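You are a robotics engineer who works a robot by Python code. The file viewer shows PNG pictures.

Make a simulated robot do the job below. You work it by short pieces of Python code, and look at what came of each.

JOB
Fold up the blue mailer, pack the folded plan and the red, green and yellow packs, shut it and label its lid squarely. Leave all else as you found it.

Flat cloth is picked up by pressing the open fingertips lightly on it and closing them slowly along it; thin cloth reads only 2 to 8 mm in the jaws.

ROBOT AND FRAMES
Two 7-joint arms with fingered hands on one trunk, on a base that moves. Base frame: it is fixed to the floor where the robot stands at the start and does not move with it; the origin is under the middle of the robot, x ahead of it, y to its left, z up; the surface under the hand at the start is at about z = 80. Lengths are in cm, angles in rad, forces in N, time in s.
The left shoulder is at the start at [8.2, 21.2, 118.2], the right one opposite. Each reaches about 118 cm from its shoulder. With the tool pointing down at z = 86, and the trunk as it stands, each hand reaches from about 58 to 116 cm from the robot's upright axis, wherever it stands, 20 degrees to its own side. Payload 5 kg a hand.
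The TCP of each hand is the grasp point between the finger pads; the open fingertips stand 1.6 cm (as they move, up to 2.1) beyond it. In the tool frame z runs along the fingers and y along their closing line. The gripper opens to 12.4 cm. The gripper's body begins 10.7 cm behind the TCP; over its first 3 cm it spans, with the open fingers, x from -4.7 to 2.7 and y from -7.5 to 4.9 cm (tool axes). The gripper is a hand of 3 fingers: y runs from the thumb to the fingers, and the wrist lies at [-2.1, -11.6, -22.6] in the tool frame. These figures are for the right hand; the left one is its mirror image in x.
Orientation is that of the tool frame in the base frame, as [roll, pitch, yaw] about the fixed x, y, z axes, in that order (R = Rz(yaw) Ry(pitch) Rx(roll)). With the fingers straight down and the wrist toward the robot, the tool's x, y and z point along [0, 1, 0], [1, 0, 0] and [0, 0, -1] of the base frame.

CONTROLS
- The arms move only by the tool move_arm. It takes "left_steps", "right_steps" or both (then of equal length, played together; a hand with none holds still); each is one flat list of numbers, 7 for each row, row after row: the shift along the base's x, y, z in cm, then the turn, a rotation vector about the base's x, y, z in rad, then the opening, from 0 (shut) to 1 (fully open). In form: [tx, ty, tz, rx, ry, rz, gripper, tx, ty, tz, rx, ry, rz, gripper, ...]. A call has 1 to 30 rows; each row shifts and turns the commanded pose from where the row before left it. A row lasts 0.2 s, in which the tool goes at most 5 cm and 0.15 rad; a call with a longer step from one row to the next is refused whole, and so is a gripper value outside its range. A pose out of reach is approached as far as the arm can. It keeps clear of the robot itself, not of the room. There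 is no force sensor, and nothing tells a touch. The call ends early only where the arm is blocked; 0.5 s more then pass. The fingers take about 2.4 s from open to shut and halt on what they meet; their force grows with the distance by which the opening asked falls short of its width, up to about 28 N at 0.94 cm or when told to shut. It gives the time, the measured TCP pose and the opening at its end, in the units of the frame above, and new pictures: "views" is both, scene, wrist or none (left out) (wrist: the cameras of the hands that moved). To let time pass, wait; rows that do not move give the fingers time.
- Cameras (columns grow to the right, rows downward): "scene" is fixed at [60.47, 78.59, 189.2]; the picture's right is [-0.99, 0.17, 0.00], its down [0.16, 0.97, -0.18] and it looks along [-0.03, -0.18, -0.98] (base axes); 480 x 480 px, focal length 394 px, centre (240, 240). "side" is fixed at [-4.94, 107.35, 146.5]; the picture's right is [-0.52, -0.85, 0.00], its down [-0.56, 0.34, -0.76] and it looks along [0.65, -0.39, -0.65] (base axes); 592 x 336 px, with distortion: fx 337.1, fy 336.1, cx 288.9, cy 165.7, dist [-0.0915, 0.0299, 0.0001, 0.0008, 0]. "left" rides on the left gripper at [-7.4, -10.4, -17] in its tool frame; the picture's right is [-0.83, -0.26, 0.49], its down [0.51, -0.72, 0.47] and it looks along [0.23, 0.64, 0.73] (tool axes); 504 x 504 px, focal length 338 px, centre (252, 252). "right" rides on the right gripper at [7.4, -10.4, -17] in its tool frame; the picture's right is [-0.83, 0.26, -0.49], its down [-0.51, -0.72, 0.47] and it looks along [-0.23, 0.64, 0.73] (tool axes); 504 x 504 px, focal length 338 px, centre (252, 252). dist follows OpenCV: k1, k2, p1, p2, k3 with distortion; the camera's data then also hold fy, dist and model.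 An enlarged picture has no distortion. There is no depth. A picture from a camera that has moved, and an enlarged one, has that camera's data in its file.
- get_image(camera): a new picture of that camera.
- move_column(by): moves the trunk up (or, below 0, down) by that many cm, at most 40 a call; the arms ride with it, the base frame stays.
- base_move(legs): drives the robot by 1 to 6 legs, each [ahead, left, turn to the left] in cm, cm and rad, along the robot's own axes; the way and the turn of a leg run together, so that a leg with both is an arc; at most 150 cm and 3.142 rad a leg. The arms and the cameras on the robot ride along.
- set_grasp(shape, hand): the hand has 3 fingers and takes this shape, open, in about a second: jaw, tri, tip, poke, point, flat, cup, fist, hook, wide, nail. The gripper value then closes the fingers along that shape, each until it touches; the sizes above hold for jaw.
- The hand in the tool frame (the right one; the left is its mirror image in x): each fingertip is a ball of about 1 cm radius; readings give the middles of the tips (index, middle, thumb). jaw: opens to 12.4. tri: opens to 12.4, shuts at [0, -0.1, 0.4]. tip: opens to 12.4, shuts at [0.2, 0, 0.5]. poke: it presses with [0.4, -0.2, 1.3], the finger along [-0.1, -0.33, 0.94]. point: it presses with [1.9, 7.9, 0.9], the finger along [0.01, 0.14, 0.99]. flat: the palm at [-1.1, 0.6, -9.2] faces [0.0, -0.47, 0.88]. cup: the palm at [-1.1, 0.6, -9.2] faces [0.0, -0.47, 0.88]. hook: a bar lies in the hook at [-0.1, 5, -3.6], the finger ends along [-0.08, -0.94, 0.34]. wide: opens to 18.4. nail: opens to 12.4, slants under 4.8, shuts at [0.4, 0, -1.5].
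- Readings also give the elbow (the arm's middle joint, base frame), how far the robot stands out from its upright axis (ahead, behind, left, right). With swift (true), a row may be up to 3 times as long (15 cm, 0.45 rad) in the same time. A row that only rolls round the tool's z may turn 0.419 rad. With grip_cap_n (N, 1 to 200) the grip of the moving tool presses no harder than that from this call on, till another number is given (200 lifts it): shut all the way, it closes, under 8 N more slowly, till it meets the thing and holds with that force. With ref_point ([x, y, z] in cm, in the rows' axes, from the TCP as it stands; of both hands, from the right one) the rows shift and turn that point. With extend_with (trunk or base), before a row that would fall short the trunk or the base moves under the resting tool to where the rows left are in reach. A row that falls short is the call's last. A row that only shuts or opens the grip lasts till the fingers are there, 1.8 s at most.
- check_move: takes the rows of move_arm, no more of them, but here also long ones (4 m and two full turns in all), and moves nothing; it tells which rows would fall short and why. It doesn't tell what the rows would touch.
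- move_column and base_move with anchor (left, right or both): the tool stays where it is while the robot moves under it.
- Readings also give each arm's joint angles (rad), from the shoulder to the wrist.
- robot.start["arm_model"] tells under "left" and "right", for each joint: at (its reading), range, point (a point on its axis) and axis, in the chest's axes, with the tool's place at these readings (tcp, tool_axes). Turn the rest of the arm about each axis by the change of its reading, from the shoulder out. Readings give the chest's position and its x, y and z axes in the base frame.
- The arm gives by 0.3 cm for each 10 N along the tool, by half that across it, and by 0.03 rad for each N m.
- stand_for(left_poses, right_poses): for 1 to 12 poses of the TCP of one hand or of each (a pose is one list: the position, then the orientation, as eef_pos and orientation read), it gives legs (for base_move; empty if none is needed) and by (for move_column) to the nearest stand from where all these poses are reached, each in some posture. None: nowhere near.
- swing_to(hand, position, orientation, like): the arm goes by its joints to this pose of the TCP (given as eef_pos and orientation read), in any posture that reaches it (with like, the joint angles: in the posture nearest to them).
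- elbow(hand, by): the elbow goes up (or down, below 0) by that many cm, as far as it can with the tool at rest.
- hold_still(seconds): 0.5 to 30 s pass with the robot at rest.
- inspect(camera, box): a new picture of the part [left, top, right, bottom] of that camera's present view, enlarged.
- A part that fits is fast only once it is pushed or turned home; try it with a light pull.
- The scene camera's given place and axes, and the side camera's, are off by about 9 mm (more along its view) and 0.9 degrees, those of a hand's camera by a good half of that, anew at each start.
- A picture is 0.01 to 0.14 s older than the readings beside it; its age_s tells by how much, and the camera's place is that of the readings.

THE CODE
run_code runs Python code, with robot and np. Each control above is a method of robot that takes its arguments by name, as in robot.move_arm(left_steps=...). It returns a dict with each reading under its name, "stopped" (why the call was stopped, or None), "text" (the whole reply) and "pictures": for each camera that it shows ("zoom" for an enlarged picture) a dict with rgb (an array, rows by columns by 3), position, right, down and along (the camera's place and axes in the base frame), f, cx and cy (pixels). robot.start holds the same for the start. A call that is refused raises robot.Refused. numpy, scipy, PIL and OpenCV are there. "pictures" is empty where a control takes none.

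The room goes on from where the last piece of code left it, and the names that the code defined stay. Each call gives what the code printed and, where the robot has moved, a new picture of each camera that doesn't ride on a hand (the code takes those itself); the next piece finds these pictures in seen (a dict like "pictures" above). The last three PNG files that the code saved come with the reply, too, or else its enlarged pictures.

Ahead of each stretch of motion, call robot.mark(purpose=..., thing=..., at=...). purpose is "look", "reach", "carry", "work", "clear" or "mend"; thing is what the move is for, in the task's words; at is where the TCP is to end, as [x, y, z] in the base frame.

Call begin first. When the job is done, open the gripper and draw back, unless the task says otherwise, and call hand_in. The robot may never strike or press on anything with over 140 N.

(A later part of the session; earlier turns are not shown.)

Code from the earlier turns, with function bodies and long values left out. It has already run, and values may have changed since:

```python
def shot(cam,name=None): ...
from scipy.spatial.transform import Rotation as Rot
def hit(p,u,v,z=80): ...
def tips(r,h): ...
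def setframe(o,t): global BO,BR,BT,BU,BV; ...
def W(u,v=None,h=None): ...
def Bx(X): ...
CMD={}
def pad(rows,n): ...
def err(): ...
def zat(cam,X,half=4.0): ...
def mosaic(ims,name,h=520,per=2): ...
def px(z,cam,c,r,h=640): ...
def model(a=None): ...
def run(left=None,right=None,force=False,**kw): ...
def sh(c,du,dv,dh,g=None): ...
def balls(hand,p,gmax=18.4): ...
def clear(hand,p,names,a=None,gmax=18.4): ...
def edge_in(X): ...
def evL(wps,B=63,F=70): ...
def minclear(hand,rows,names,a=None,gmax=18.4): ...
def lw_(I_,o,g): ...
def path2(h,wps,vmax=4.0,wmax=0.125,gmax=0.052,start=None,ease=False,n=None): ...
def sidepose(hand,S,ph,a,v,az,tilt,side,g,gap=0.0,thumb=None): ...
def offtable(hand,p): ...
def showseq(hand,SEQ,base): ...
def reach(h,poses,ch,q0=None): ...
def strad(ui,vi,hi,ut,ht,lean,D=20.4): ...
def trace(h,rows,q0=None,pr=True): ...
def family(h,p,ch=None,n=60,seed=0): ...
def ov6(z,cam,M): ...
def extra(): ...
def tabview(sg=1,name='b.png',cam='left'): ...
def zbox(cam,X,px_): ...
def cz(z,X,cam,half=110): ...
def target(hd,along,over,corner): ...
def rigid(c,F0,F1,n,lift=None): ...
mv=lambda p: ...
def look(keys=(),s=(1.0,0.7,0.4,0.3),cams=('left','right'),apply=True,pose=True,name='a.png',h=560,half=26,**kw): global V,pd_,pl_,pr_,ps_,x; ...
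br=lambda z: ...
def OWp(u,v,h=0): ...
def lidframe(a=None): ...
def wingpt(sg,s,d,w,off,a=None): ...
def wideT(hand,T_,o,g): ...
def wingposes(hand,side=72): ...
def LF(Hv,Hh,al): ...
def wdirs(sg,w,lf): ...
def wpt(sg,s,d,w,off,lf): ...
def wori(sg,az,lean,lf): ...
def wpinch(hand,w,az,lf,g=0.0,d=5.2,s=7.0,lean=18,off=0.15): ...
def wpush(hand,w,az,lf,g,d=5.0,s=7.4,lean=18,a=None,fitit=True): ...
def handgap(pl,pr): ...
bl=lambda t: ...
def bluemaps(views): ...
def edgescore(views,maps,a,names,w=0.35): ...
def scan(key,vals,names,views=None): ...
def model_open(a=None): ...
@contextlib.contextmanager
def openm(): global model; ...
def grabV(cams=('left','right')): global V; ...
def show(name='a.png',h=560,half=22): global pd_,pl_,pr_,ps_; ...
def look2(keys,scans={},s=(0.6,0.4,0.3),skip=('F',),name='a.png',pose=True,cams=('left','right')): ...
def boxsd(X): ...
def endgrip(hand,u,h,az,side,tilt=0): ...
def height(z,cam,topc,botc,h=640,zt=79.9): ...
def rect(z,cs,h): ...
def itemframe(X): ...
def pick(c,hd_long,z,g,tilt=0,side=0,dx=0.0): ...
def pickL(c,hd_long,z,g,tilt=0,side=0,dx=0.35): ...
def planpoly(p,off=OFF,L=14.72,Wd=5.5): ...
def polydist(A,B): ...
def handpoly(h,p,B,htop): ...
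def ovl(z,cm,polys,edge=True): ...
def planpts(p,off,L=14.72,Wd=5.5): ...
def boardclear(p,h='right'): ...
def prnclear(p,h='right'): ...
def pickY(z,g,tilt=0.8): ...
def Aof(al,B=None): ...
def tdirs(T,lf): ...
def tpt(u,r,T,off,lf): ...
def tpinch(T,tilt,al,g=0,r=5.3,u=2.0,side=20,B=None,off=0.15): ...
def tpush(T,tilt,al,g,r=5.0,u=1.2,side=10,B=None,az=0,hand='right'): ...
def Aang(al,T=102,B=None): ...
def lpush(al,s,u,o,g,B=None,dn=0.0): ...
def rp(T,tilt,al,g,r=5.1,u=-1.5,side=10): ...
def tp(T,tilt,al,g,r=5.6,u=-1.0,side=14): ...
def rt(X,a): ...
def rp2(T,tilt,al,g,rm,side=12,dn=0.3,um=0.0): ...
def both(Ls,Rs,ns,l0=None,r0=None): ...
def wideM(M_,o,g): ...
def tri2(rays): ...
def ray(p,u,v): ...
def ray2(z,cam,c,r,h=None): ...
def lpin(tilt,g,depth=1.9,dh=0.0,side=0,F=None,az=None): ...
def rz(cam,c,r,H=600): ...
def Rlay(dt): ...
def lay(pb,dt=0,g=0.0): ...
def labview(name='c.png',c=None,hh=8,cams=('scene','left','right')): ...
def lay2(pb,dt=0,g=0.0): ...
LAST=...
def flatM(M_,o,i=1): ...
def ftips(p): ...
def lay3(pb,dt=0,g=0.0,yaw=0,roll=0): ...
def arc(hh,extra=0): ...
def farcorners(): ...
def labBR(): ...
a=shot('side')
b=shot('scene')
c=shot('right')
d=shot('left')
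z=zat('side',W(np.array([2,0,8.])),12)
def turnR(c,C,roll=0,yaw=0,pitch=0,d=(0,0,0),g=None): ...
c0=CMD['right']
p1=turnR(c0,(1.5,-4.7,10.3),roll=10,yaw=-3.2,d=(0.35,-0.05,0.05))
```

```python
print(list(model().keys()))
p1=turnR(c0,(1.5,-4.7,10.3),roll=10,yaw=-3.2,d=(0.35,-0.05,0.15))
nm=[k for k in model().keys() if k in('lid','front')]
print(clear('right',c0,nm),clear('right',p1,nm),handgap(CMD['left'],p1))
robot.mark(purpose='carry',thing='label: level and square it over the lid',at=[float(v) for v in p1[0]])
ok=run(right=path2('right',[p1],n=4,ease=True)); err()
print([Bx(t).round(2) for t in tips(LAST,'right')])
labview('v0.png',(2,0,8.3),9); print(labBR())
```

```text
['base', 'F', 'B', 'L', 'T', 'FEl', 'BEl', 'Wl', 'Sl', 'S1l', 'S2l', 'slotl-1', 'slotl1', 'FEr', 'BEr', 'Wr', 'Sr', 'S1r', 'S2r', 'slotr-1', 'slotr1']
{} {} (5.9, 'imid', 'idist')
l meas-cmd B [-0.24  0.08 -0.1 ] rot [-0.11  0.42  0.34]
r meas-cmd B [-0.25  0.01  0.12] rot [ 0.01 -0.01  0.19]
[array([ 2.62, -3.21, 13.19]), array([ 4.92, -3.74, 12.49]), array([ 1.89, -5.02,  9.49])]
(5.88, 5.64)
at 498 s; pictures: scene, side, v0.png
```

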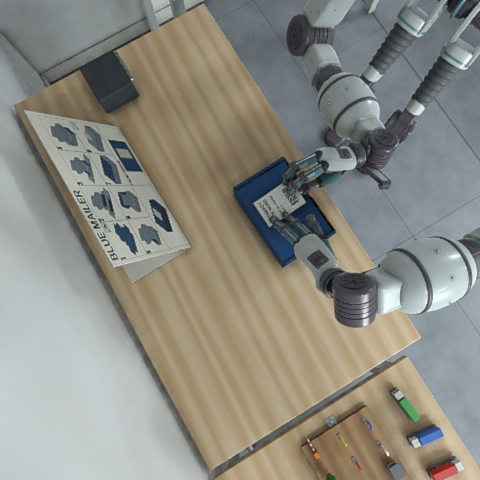

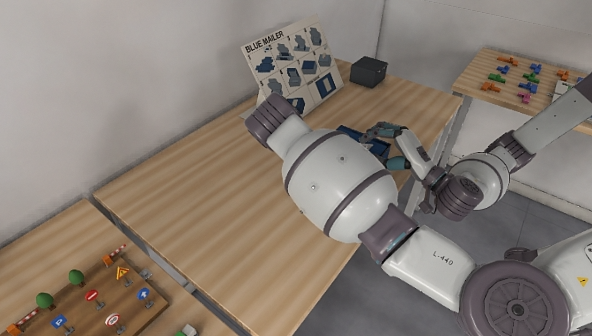

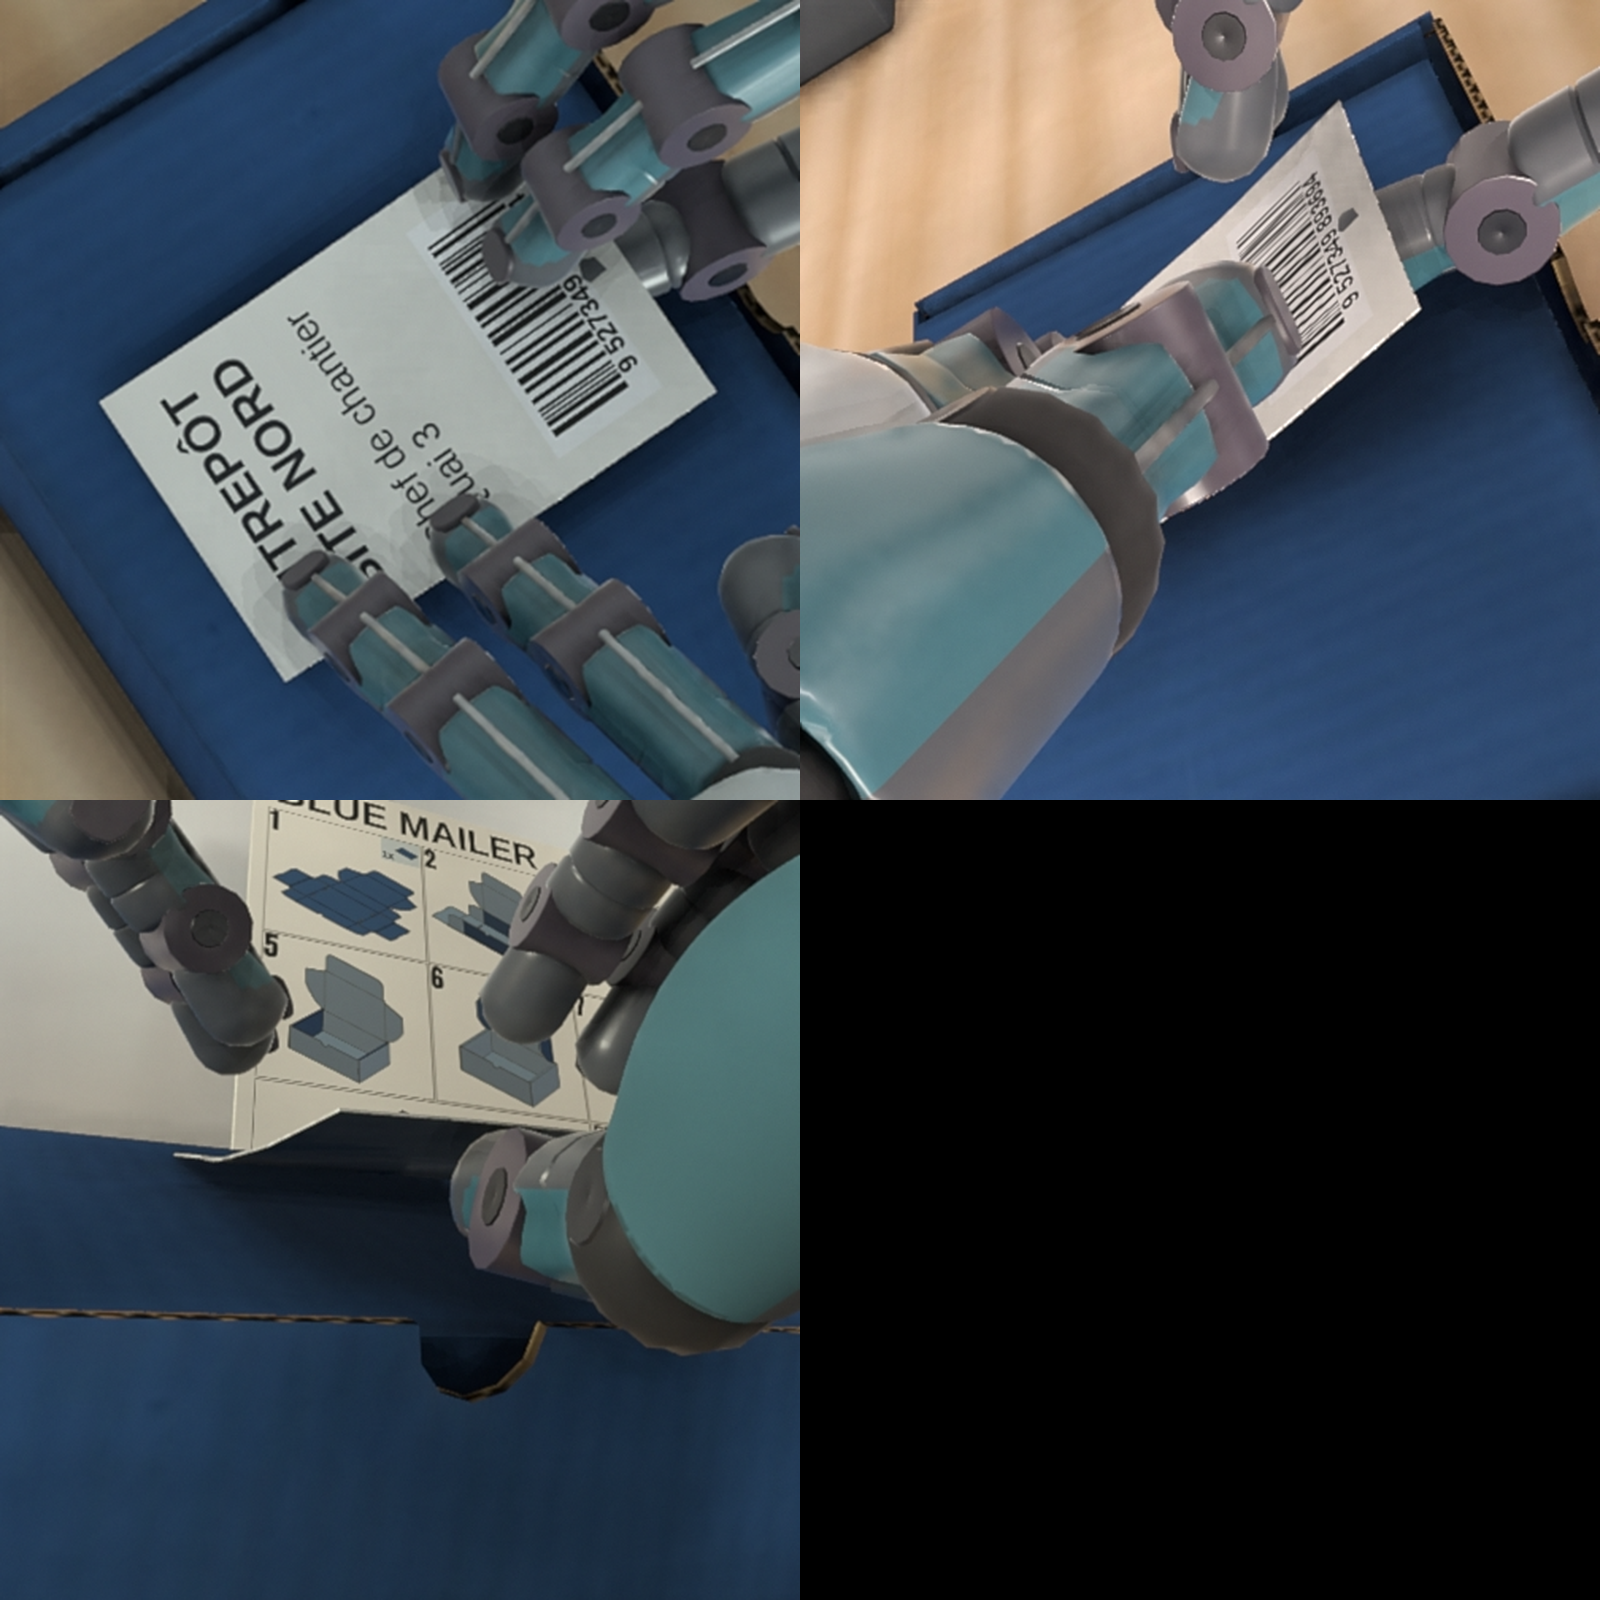

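```python
FL=Bx(tri2([rz('scene',717,391,800),rz('left',620,309,800),rz('right',340,310,800)])[0]); print('FL',FL)
BL=Bx(tri2([rz('scene',285,683,800),rz('right',175,354,800)])[0]); print('BL',BL)
for nm,(c_,r_) in dict(BL=(285,683),BR=(99,402)).items():
    print(nm,[Bx(hit(*px(ZV_scene,'scene',c_,r_,800),79.9+h_)).round(2) for h_ in (8.05,8.5,9)])
print('FR left',[Bx(hit(*px(ZV_left,'left',540,102,800),79.9+h_)).round(2) for h_ in (10.5,10.8,11,11.5)])
z=zat('scene',W(np.array([0,0,8.])),16); ZV_s2=z; mosaic([br(z)],'v1.png',1200,1)
```

```text
FL [-1.94 -5.31 10.67]
BL [-1.75  5.74  8.1 ]
BL [array([-1.76,  5.74,  8.05]), array([-1.82,  5.81,  8.5 ]), array([-1.88,  5.88,  9.  ])]
BR [array([5.88, 5.61, 8.05]), array([5.78, 5.68, 8.5 ]), array([5.68, 5.76, 9.  ])]
FR left [array([ 6.42, -5.38, 10.5 ]), array([ 5.88, -5.39, 10.8 ]), array([ 5.51, -5.39, 11.  ]), array([ 4.6 , -5.41, 11.5 ])]
at 498 s; pictures: v1.png
```

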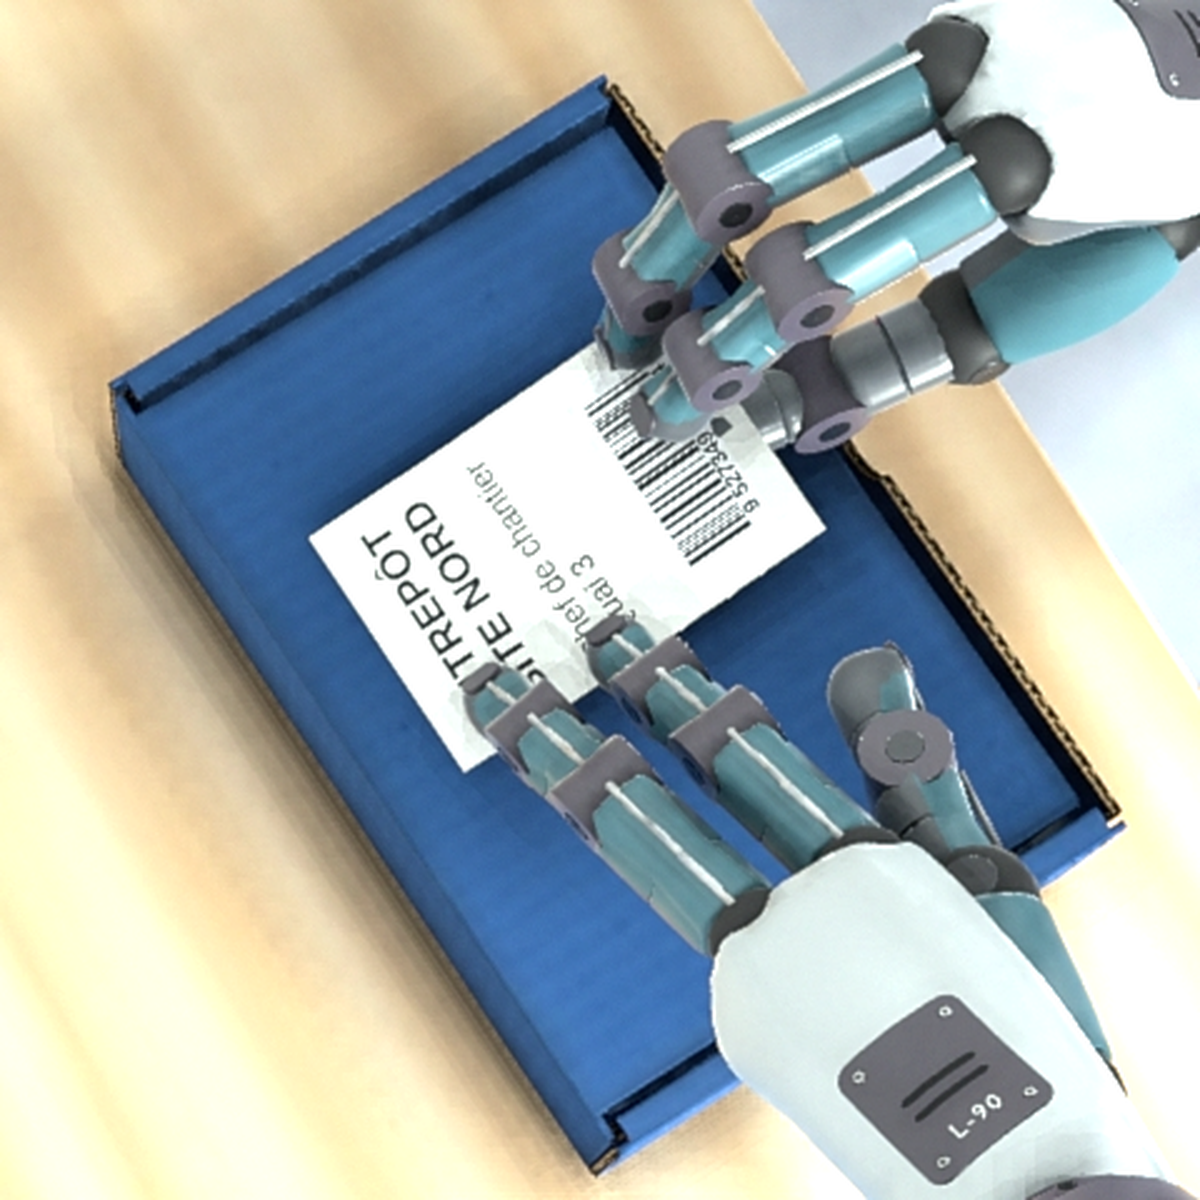

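```python
def onU(cam,c,r,u):
    o,d=rz(cam,c,r,800); o_=Bx(o); d_=d@BR; return o_+d_*(u-o_[0])/d_[0]
for (c_,r_),u in zip([(175,354),(215,361),(245,355),(268,348),(340,310)],[-1.76,-1.82,-1.85,-1.88,-1.94]): print(onU('right',c_,r_,u).round(2))
oL=(-84,0,-4)
pa=flatM((2.1,3.3,9.6),oL); pb_=flatM((2.1,3.3,8.15),oL)
print(ftips(pb_), handgap(pb_,CMD['right']), clear('left',pb_,['L','Sl','B']))
z=zat('right',W(np.array([-1.8,1,8.8])),3.5); mosaic([br(z)],'v1.png',1000,1)
```

```text
[-1.76  5.66  8.12]
[-1.82  1.88  8.56]
[-1.85 -0.24  9.03]
[-1.88 -1.67  9.39]
[-1.94 -5.13 10.56]
[[ 1.18  0.16  8.96]
 [ 2.1   3.3   8.15]
 [-3.38 -3.72 12.03]] (3.9, 'imid', 'idist') {'L': (-1.03, 'idist', [-0.6, 0.6, 7.7]), 'Sl': (4.35, 'tbase', [-12.3, 0.1, 8.0]), 'B': (4.05, 'mdist', [-0.8, 8.3, 7.9])}
at 498 s; pictures: v1.png
```

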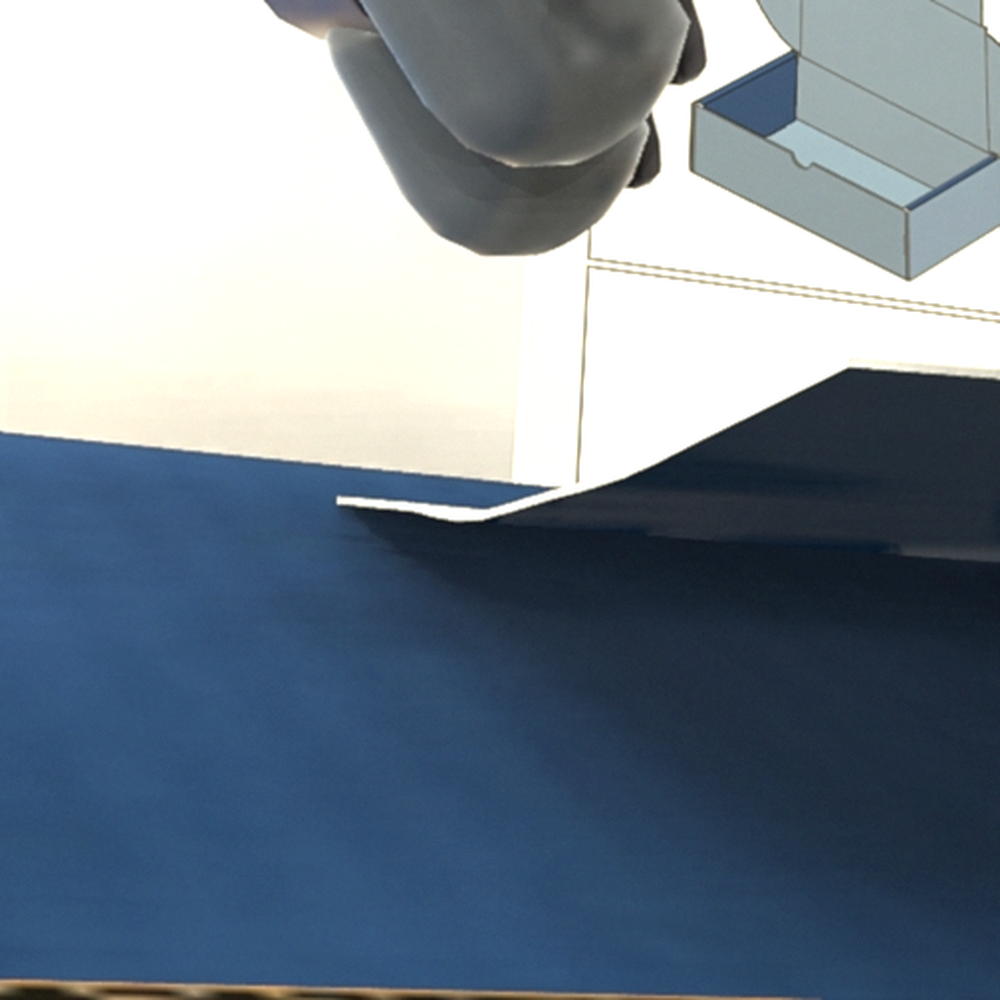

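```python
robot.mark(purpose='work',thing='press the label onto the lid',at=[float(v) for v in pb_[0]])
rl=path2('left',[flatM((1.6,3.45,10.6),oL),flatM((2.2,3.3,9.4),oL)],n=4)+[flatM((2.2,3.3,h_),oL) for h_ in (8.9,8.5,8.2,8.2,8.2)]
pr=sh(CMD['right'],0,0.1,0)
rr=pad(path2('right',[pr],n=2),len(rl))
ok=run(left=rl,right=rr); err()
print([Bx(t).round(2) for t in tips(LAST,'right')],[Bx(t).round(2) for t in tips(LAST,'left')])
labview('v0.png',(2,0,8.3),9); print(labBR())
z=zat('right',W(np.array([-1.8,1,8.8])),3.5); mosaic([br(z)],'v1.png',1000,1)
```

```text
l meas-cmd B [-0.2   0.09  0.23] rot [ 0.52 -1.19  0.22]
r meas-cmd B [-0.23 -0.06  0.13] rot [ 0.1  -0.09  0.27]
[array([ 2.64, -3.18, 13.2 ]), array([ 4.94, -3.7 , 12.51]), array([ 1.96, -4.91,  9.57])] [array([0.96, 0.27, 9.44]), array([2.03, 3.48, 8.83]), array([-3.56, -3.75, 12.5 ])]
(6.11, 5.63)
at 501 s; pictures: scene, side, v0.png, v1.png
```

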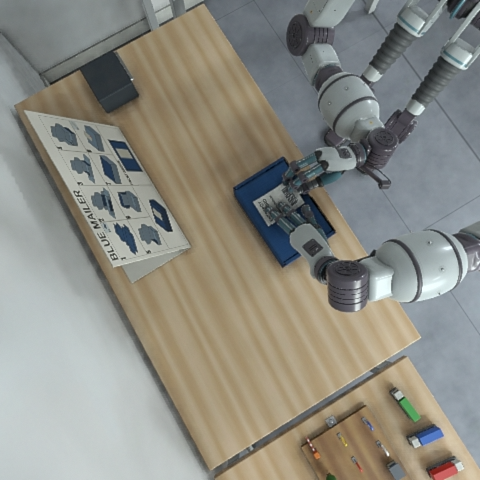

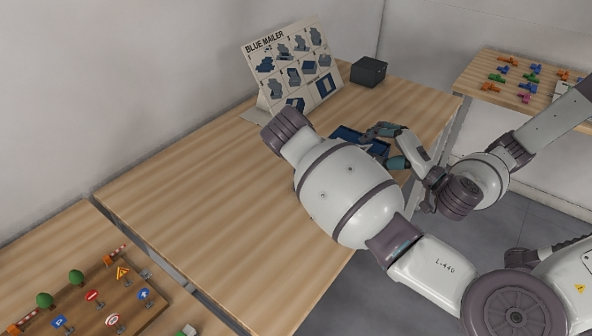

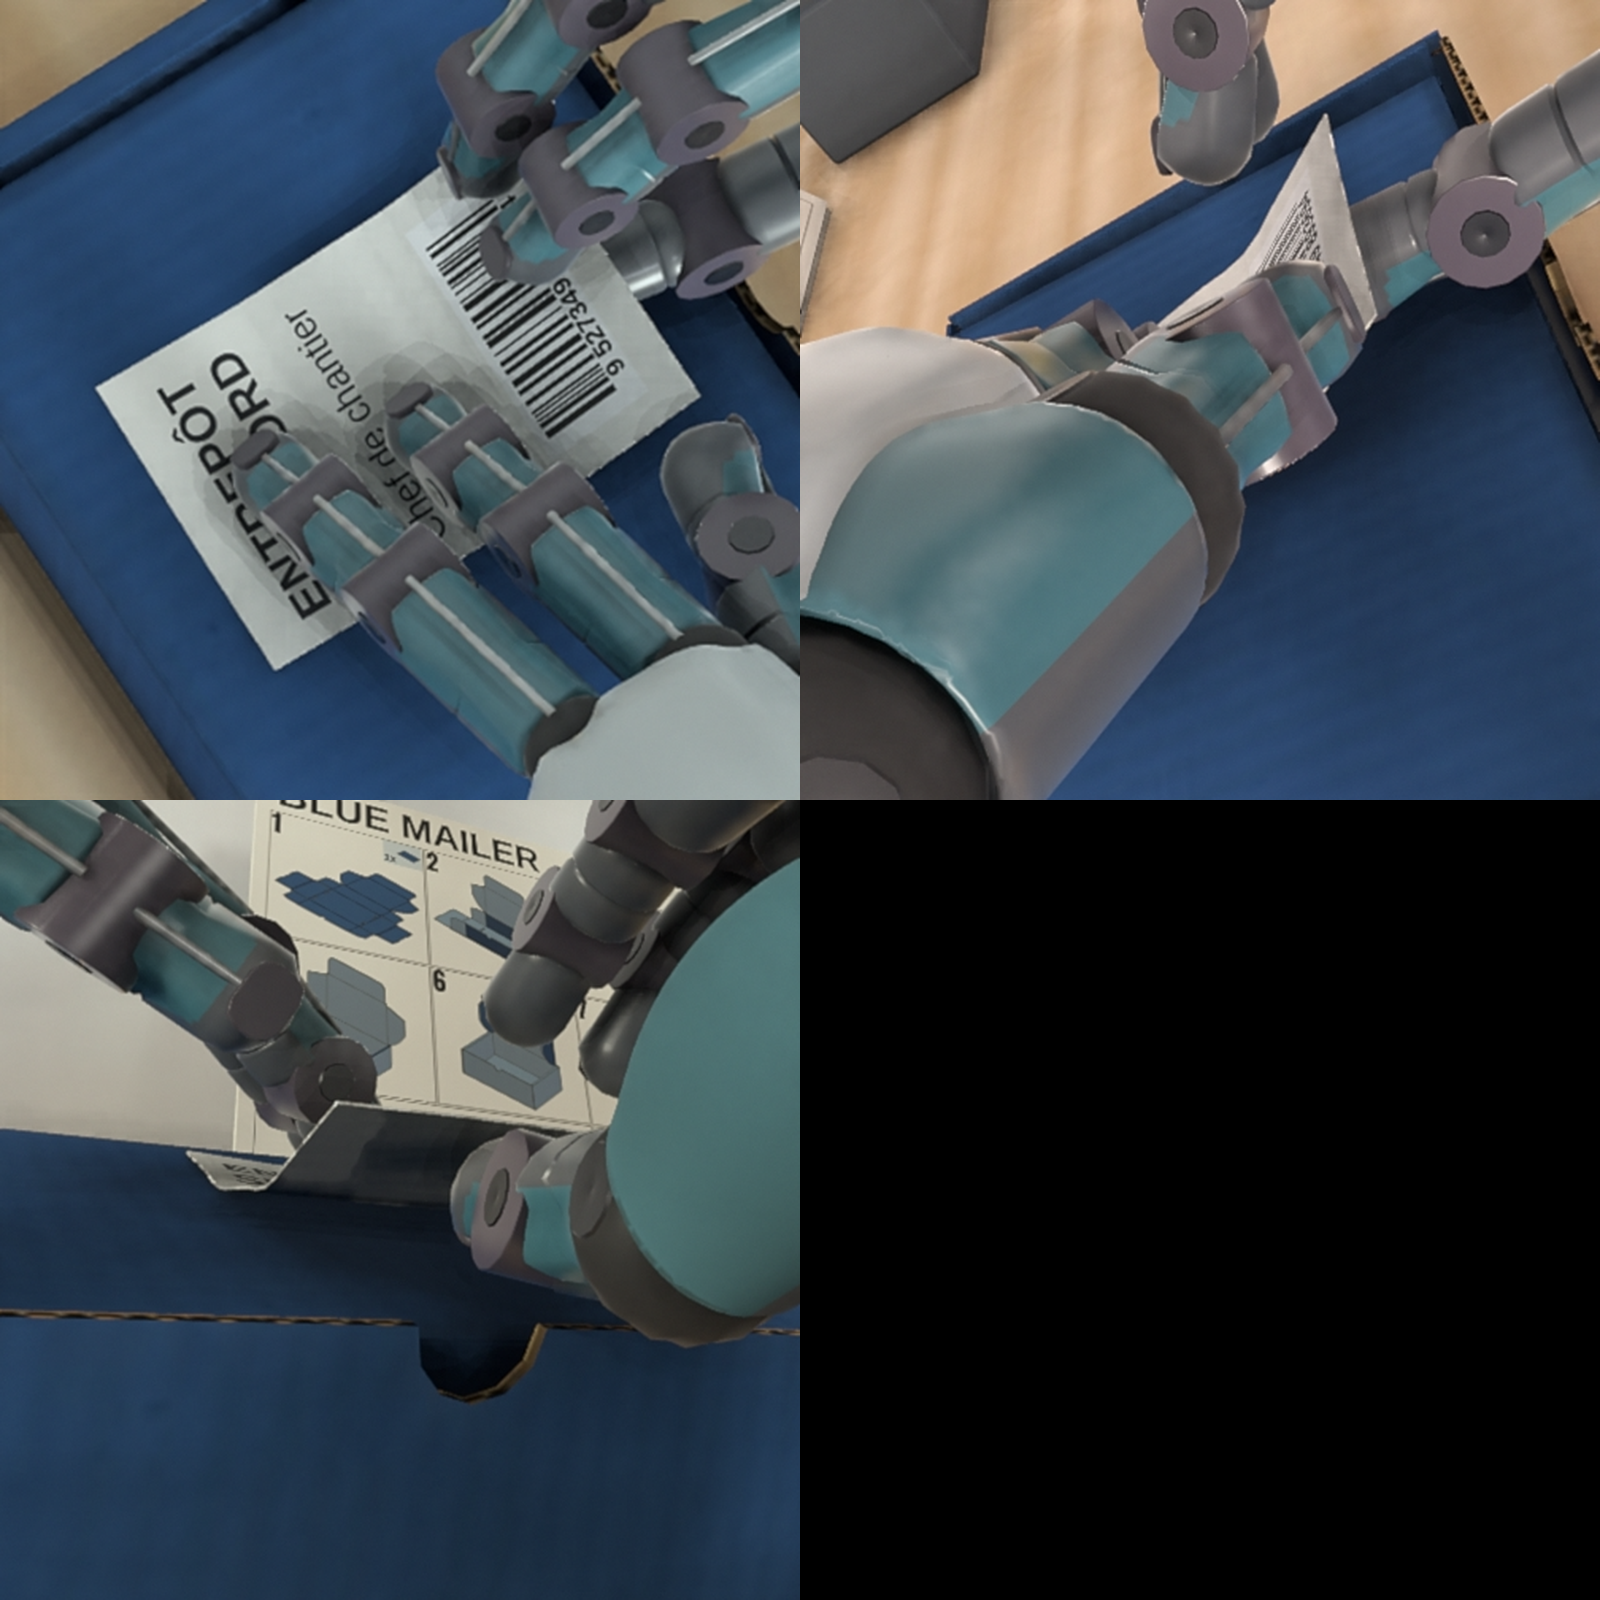

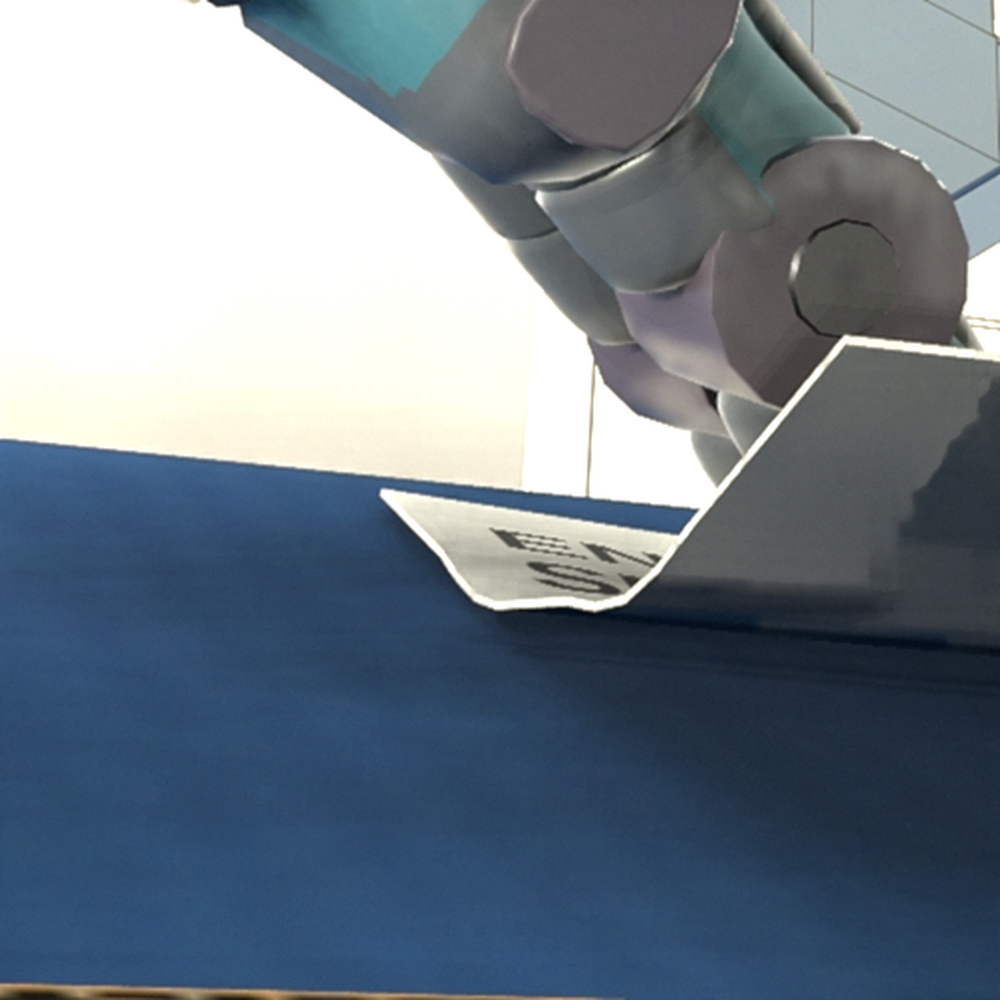

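```python
FL=Bx(tri2([rz('scene',702,396,800),rz('right',336,302,800)])[0]); print('FL',FL)
BL=Bx(tri2([rz('scene',275,671,800),rz('right',187,352,800)])[0]); print('BL',BL)
for nm,(c_,r_) in dict(BL=(275,671),BR=(94,388)).items():
    print(nm,[Bx(hit(*px(ZV_scene,'scene',c_,r_,800),79.9+h_)).round(2) for h_ in (8.05,8.5)])
for (c_,r_),u in zip([(187,352),(220,389),(250,388),(268,386),(336,302)],[-1.47,-1.55,-1.6,-1.65,-1.8]): print(onU('right',c_,r_,u).round(2))
print('FR left',[Bx(hit(*px(ZV_left,'left',527,115,800),79.9+h_)).round(2) for h_ in (10.5,10.8,11,11.5)])
z=zat('left',W(np.array([2,-5,10.])),3.5); z2=zat('right',W(np.array([1,-5,10.])),3.5); mosaic([br(z),br(z2)],'v1.png',800,2)
```

```text
FL [-1.89 -5.   10.65]
BL [-1.42  5.79  8.19]
BL [array([-1.41,  5.77,  8.05]), array([-1.47,  5.84,  8.5 ])]
BR [array([6.21, 5.53, 8.05]), array([6.11, 5.6 , 8.5 ])]
[-1.47  5.54  8.22]
[-1.55  1.86  7.97]
[-1.6  -0.34  8.39]
[-1.65 -1.56  8.65]
[-1.8  -4.63 10.61]
FR left [array([ 6.21, -5.03, 10.5 ]), array([ 5.58, -5.07, 10.8 ]), array([ 5.16, -5.1 , 11.  ]), array([ 4.12, -5.17, 11.5 ])]
at 501 s; pictures: v1.png
```

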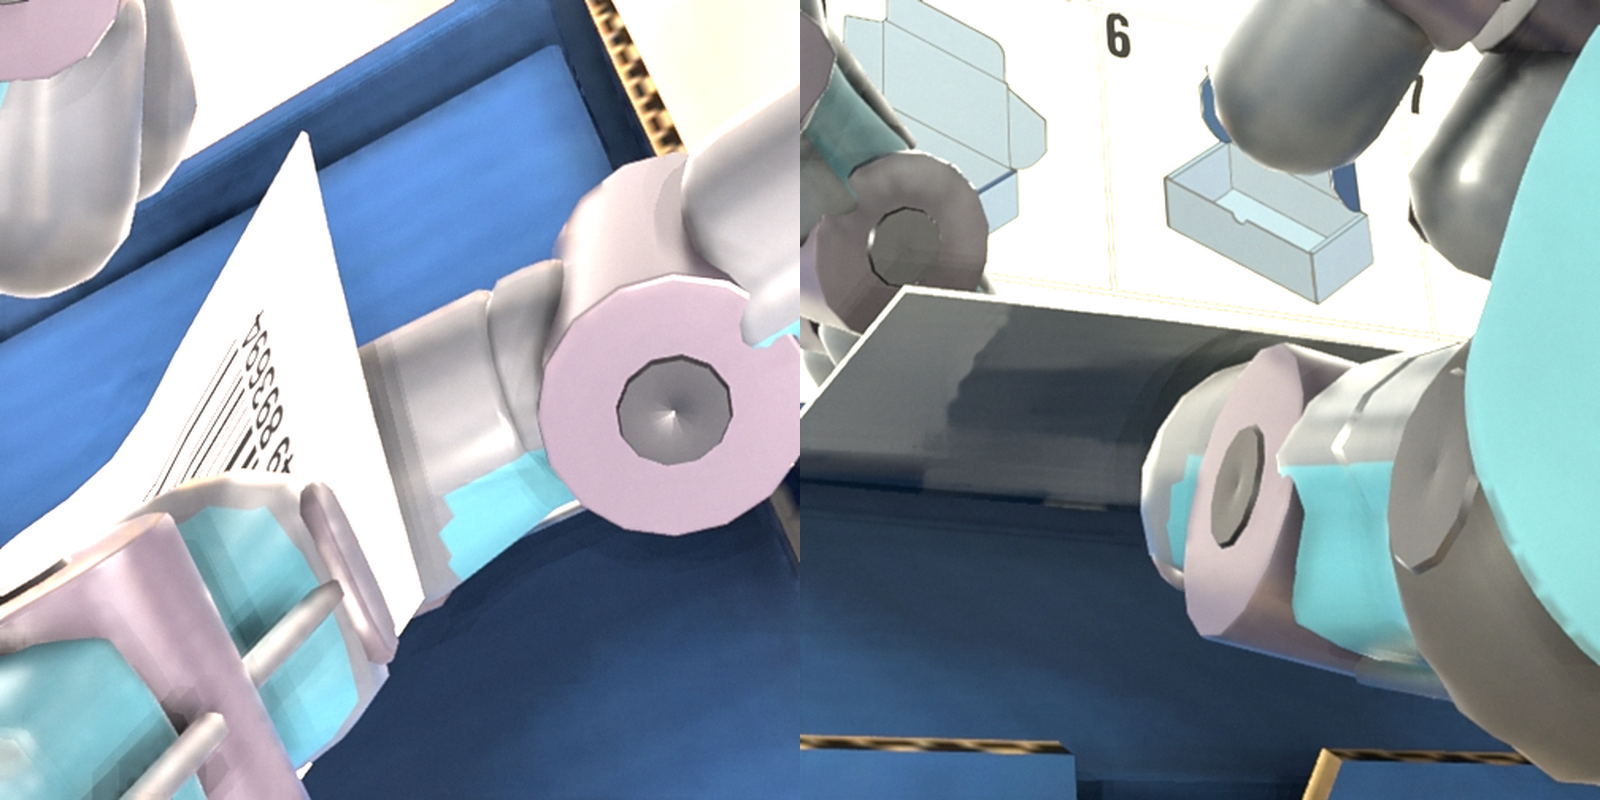

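```python
p1=sh(CMD['right'],0,-0.8,0.15)
robot.mark(purpose='clear',thing='slide the thumb out from under the label',at=[float(v) for v in p1[0]])
ok=run(right=path2('right',[p1],n=3)); err()
print([Bx(t).round(2) for t in tips(LAST,'right')],[Bx(t).round(2) for t in tips(LAST,'left')])
labview('v0.png',(2,0,8.3),9); print(labBR())
z=zat('right',W(np.array([-1.8,1,8.8])),3.5); mosaic([br(z)],'v1.png',1000,1)
```

```text
l meas-cmd B [-0.    0.04  0.27] rot [ 0.49 -1.48 -0.16]
r meas-cmd B [-0.27 -0.09  0.11] rot [ 0.1  -0.09  0.16]
[array([ 2.6 , -4.01, 13.33]), array([ 4.9 , -4.54, 12.64]), array([ 1.95, -5.71,  9.79])] [array([1.14, 0.14, 9.54]), array([2.06, 3.24, 8.82]), array([-3.42, -3.85, 12.58])]
(6.13, 5.42)
at 503 s; pictures: scene, side, v0.png, v1.png
```

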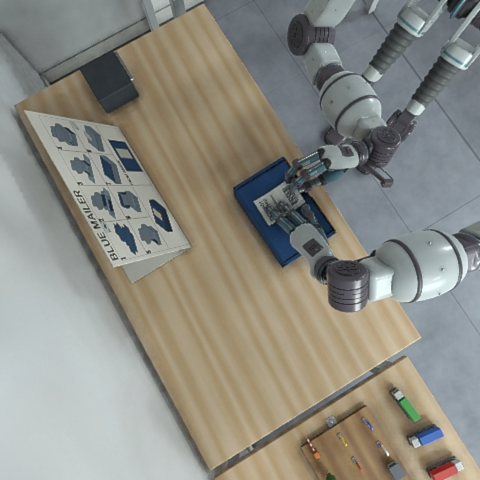

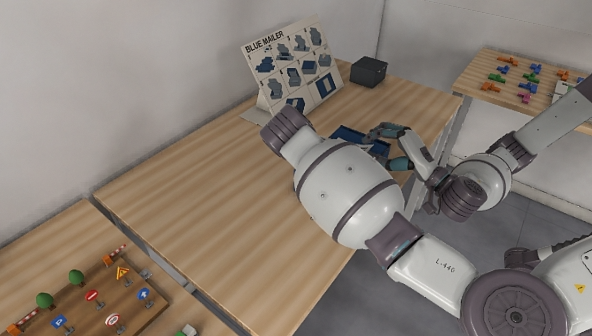

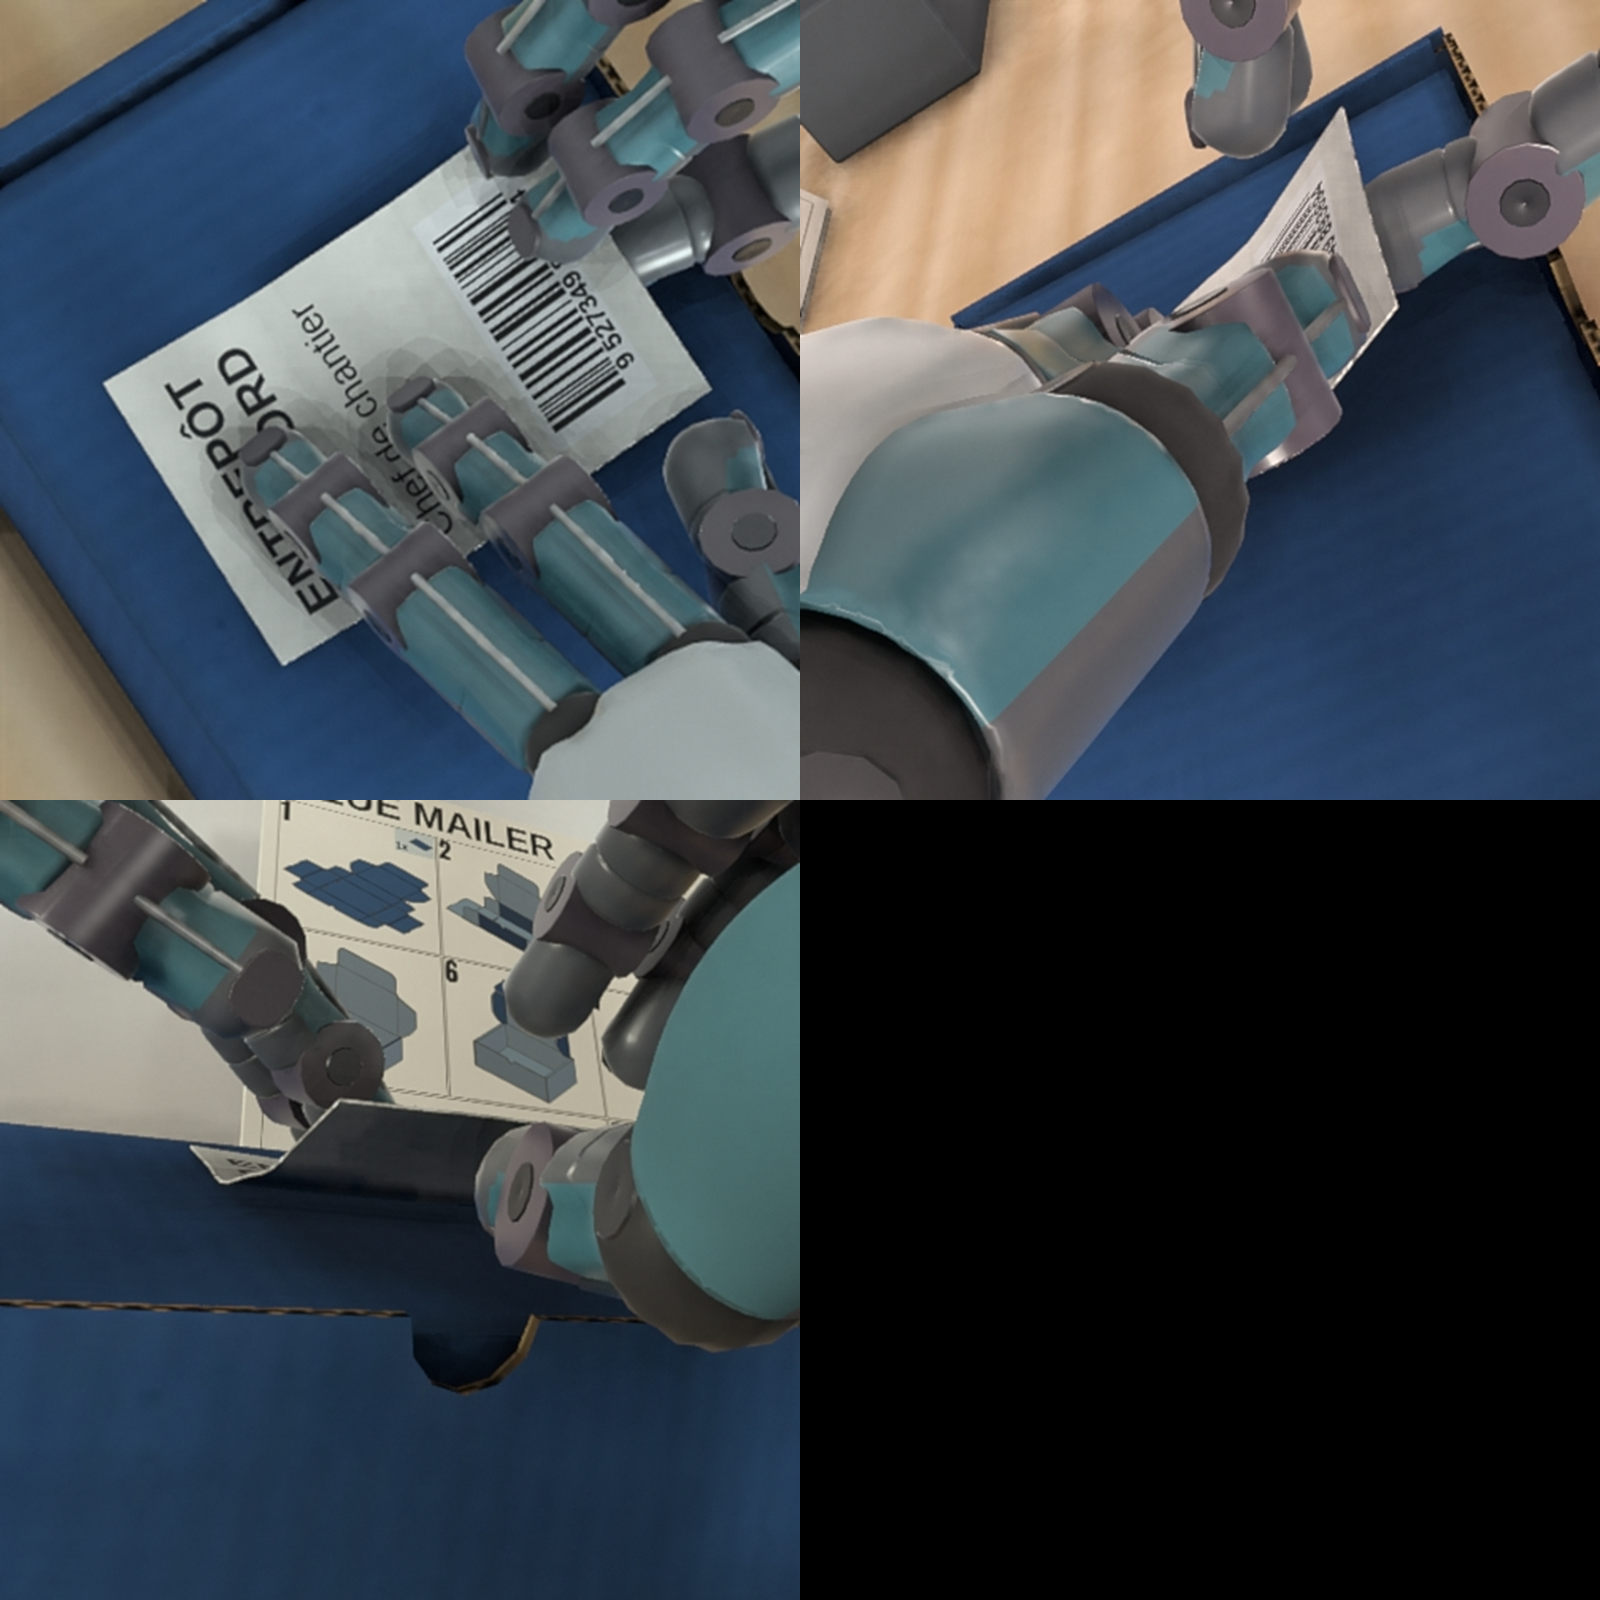

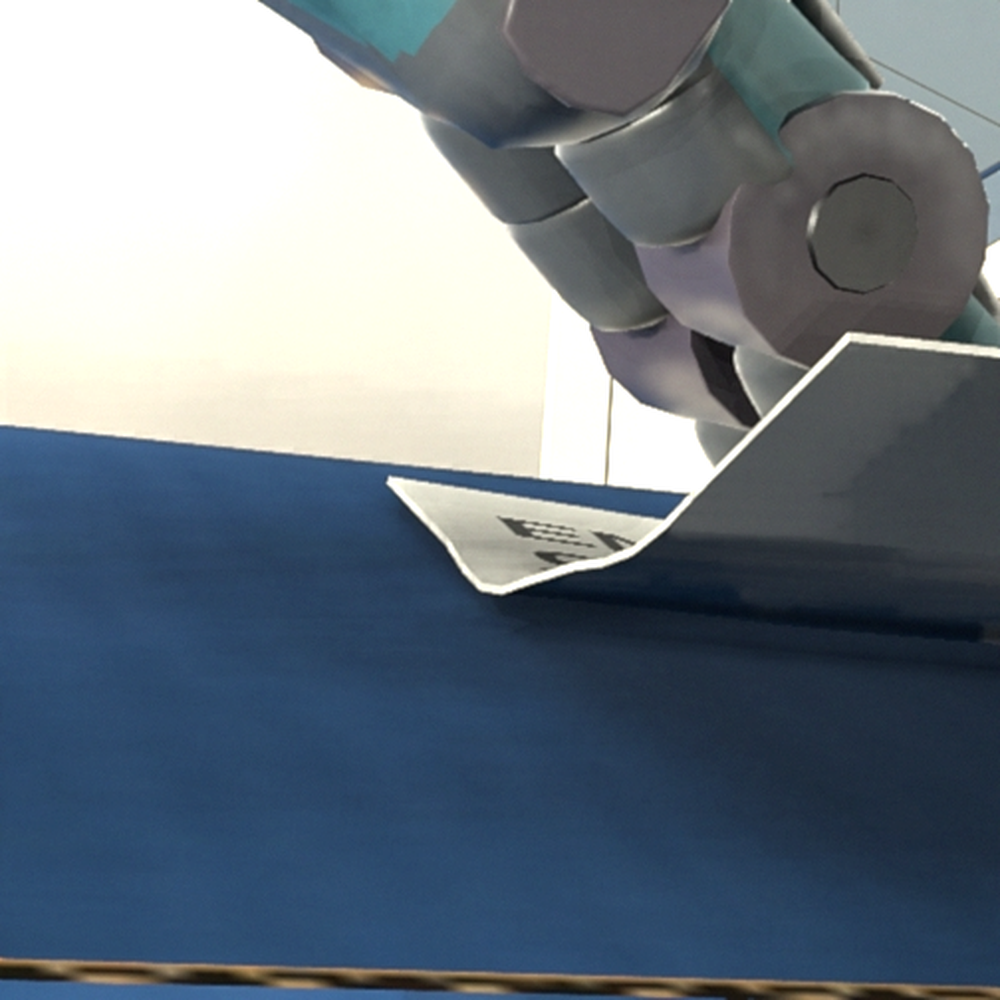

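```python
z=zat('scene',W(np.array([0,0,8.])),16)
a=br(ZV_s2).astype(np.uint8); b=br(z).astype(np.uint8)
import cv2
ga=cv2.cvtColor(a,cv2.COLOR_RGB2GRAY); gb=cv2.cvtColor(b,cv2.COLOR_RGB2GRAY)
mosaic([np.dstack([ga,gb,gb])],'v1.png',1300,1)
ZV_s3=z
FL=Bx(tri2([rz('scene',712,388,800),rz('right',342,300,800)])[0]); print('FL',FL)
for nm,(c_,r_) in dict(BL=(283,666),BR=(103,383)).items():
    print(nm,[Bx(hit(*px(ZV_scene,'scene',c_,r_,800),79.9+h_)).round(2) for h_ in (8.05,)])
```

```text
FL [-1.85 -5.27 10.75]
BL [array([-1.42,  5.56,  8.05])]
BR [array([6.19, 5.29, 8.05])]
at 503 s; pictures: v1.png
```

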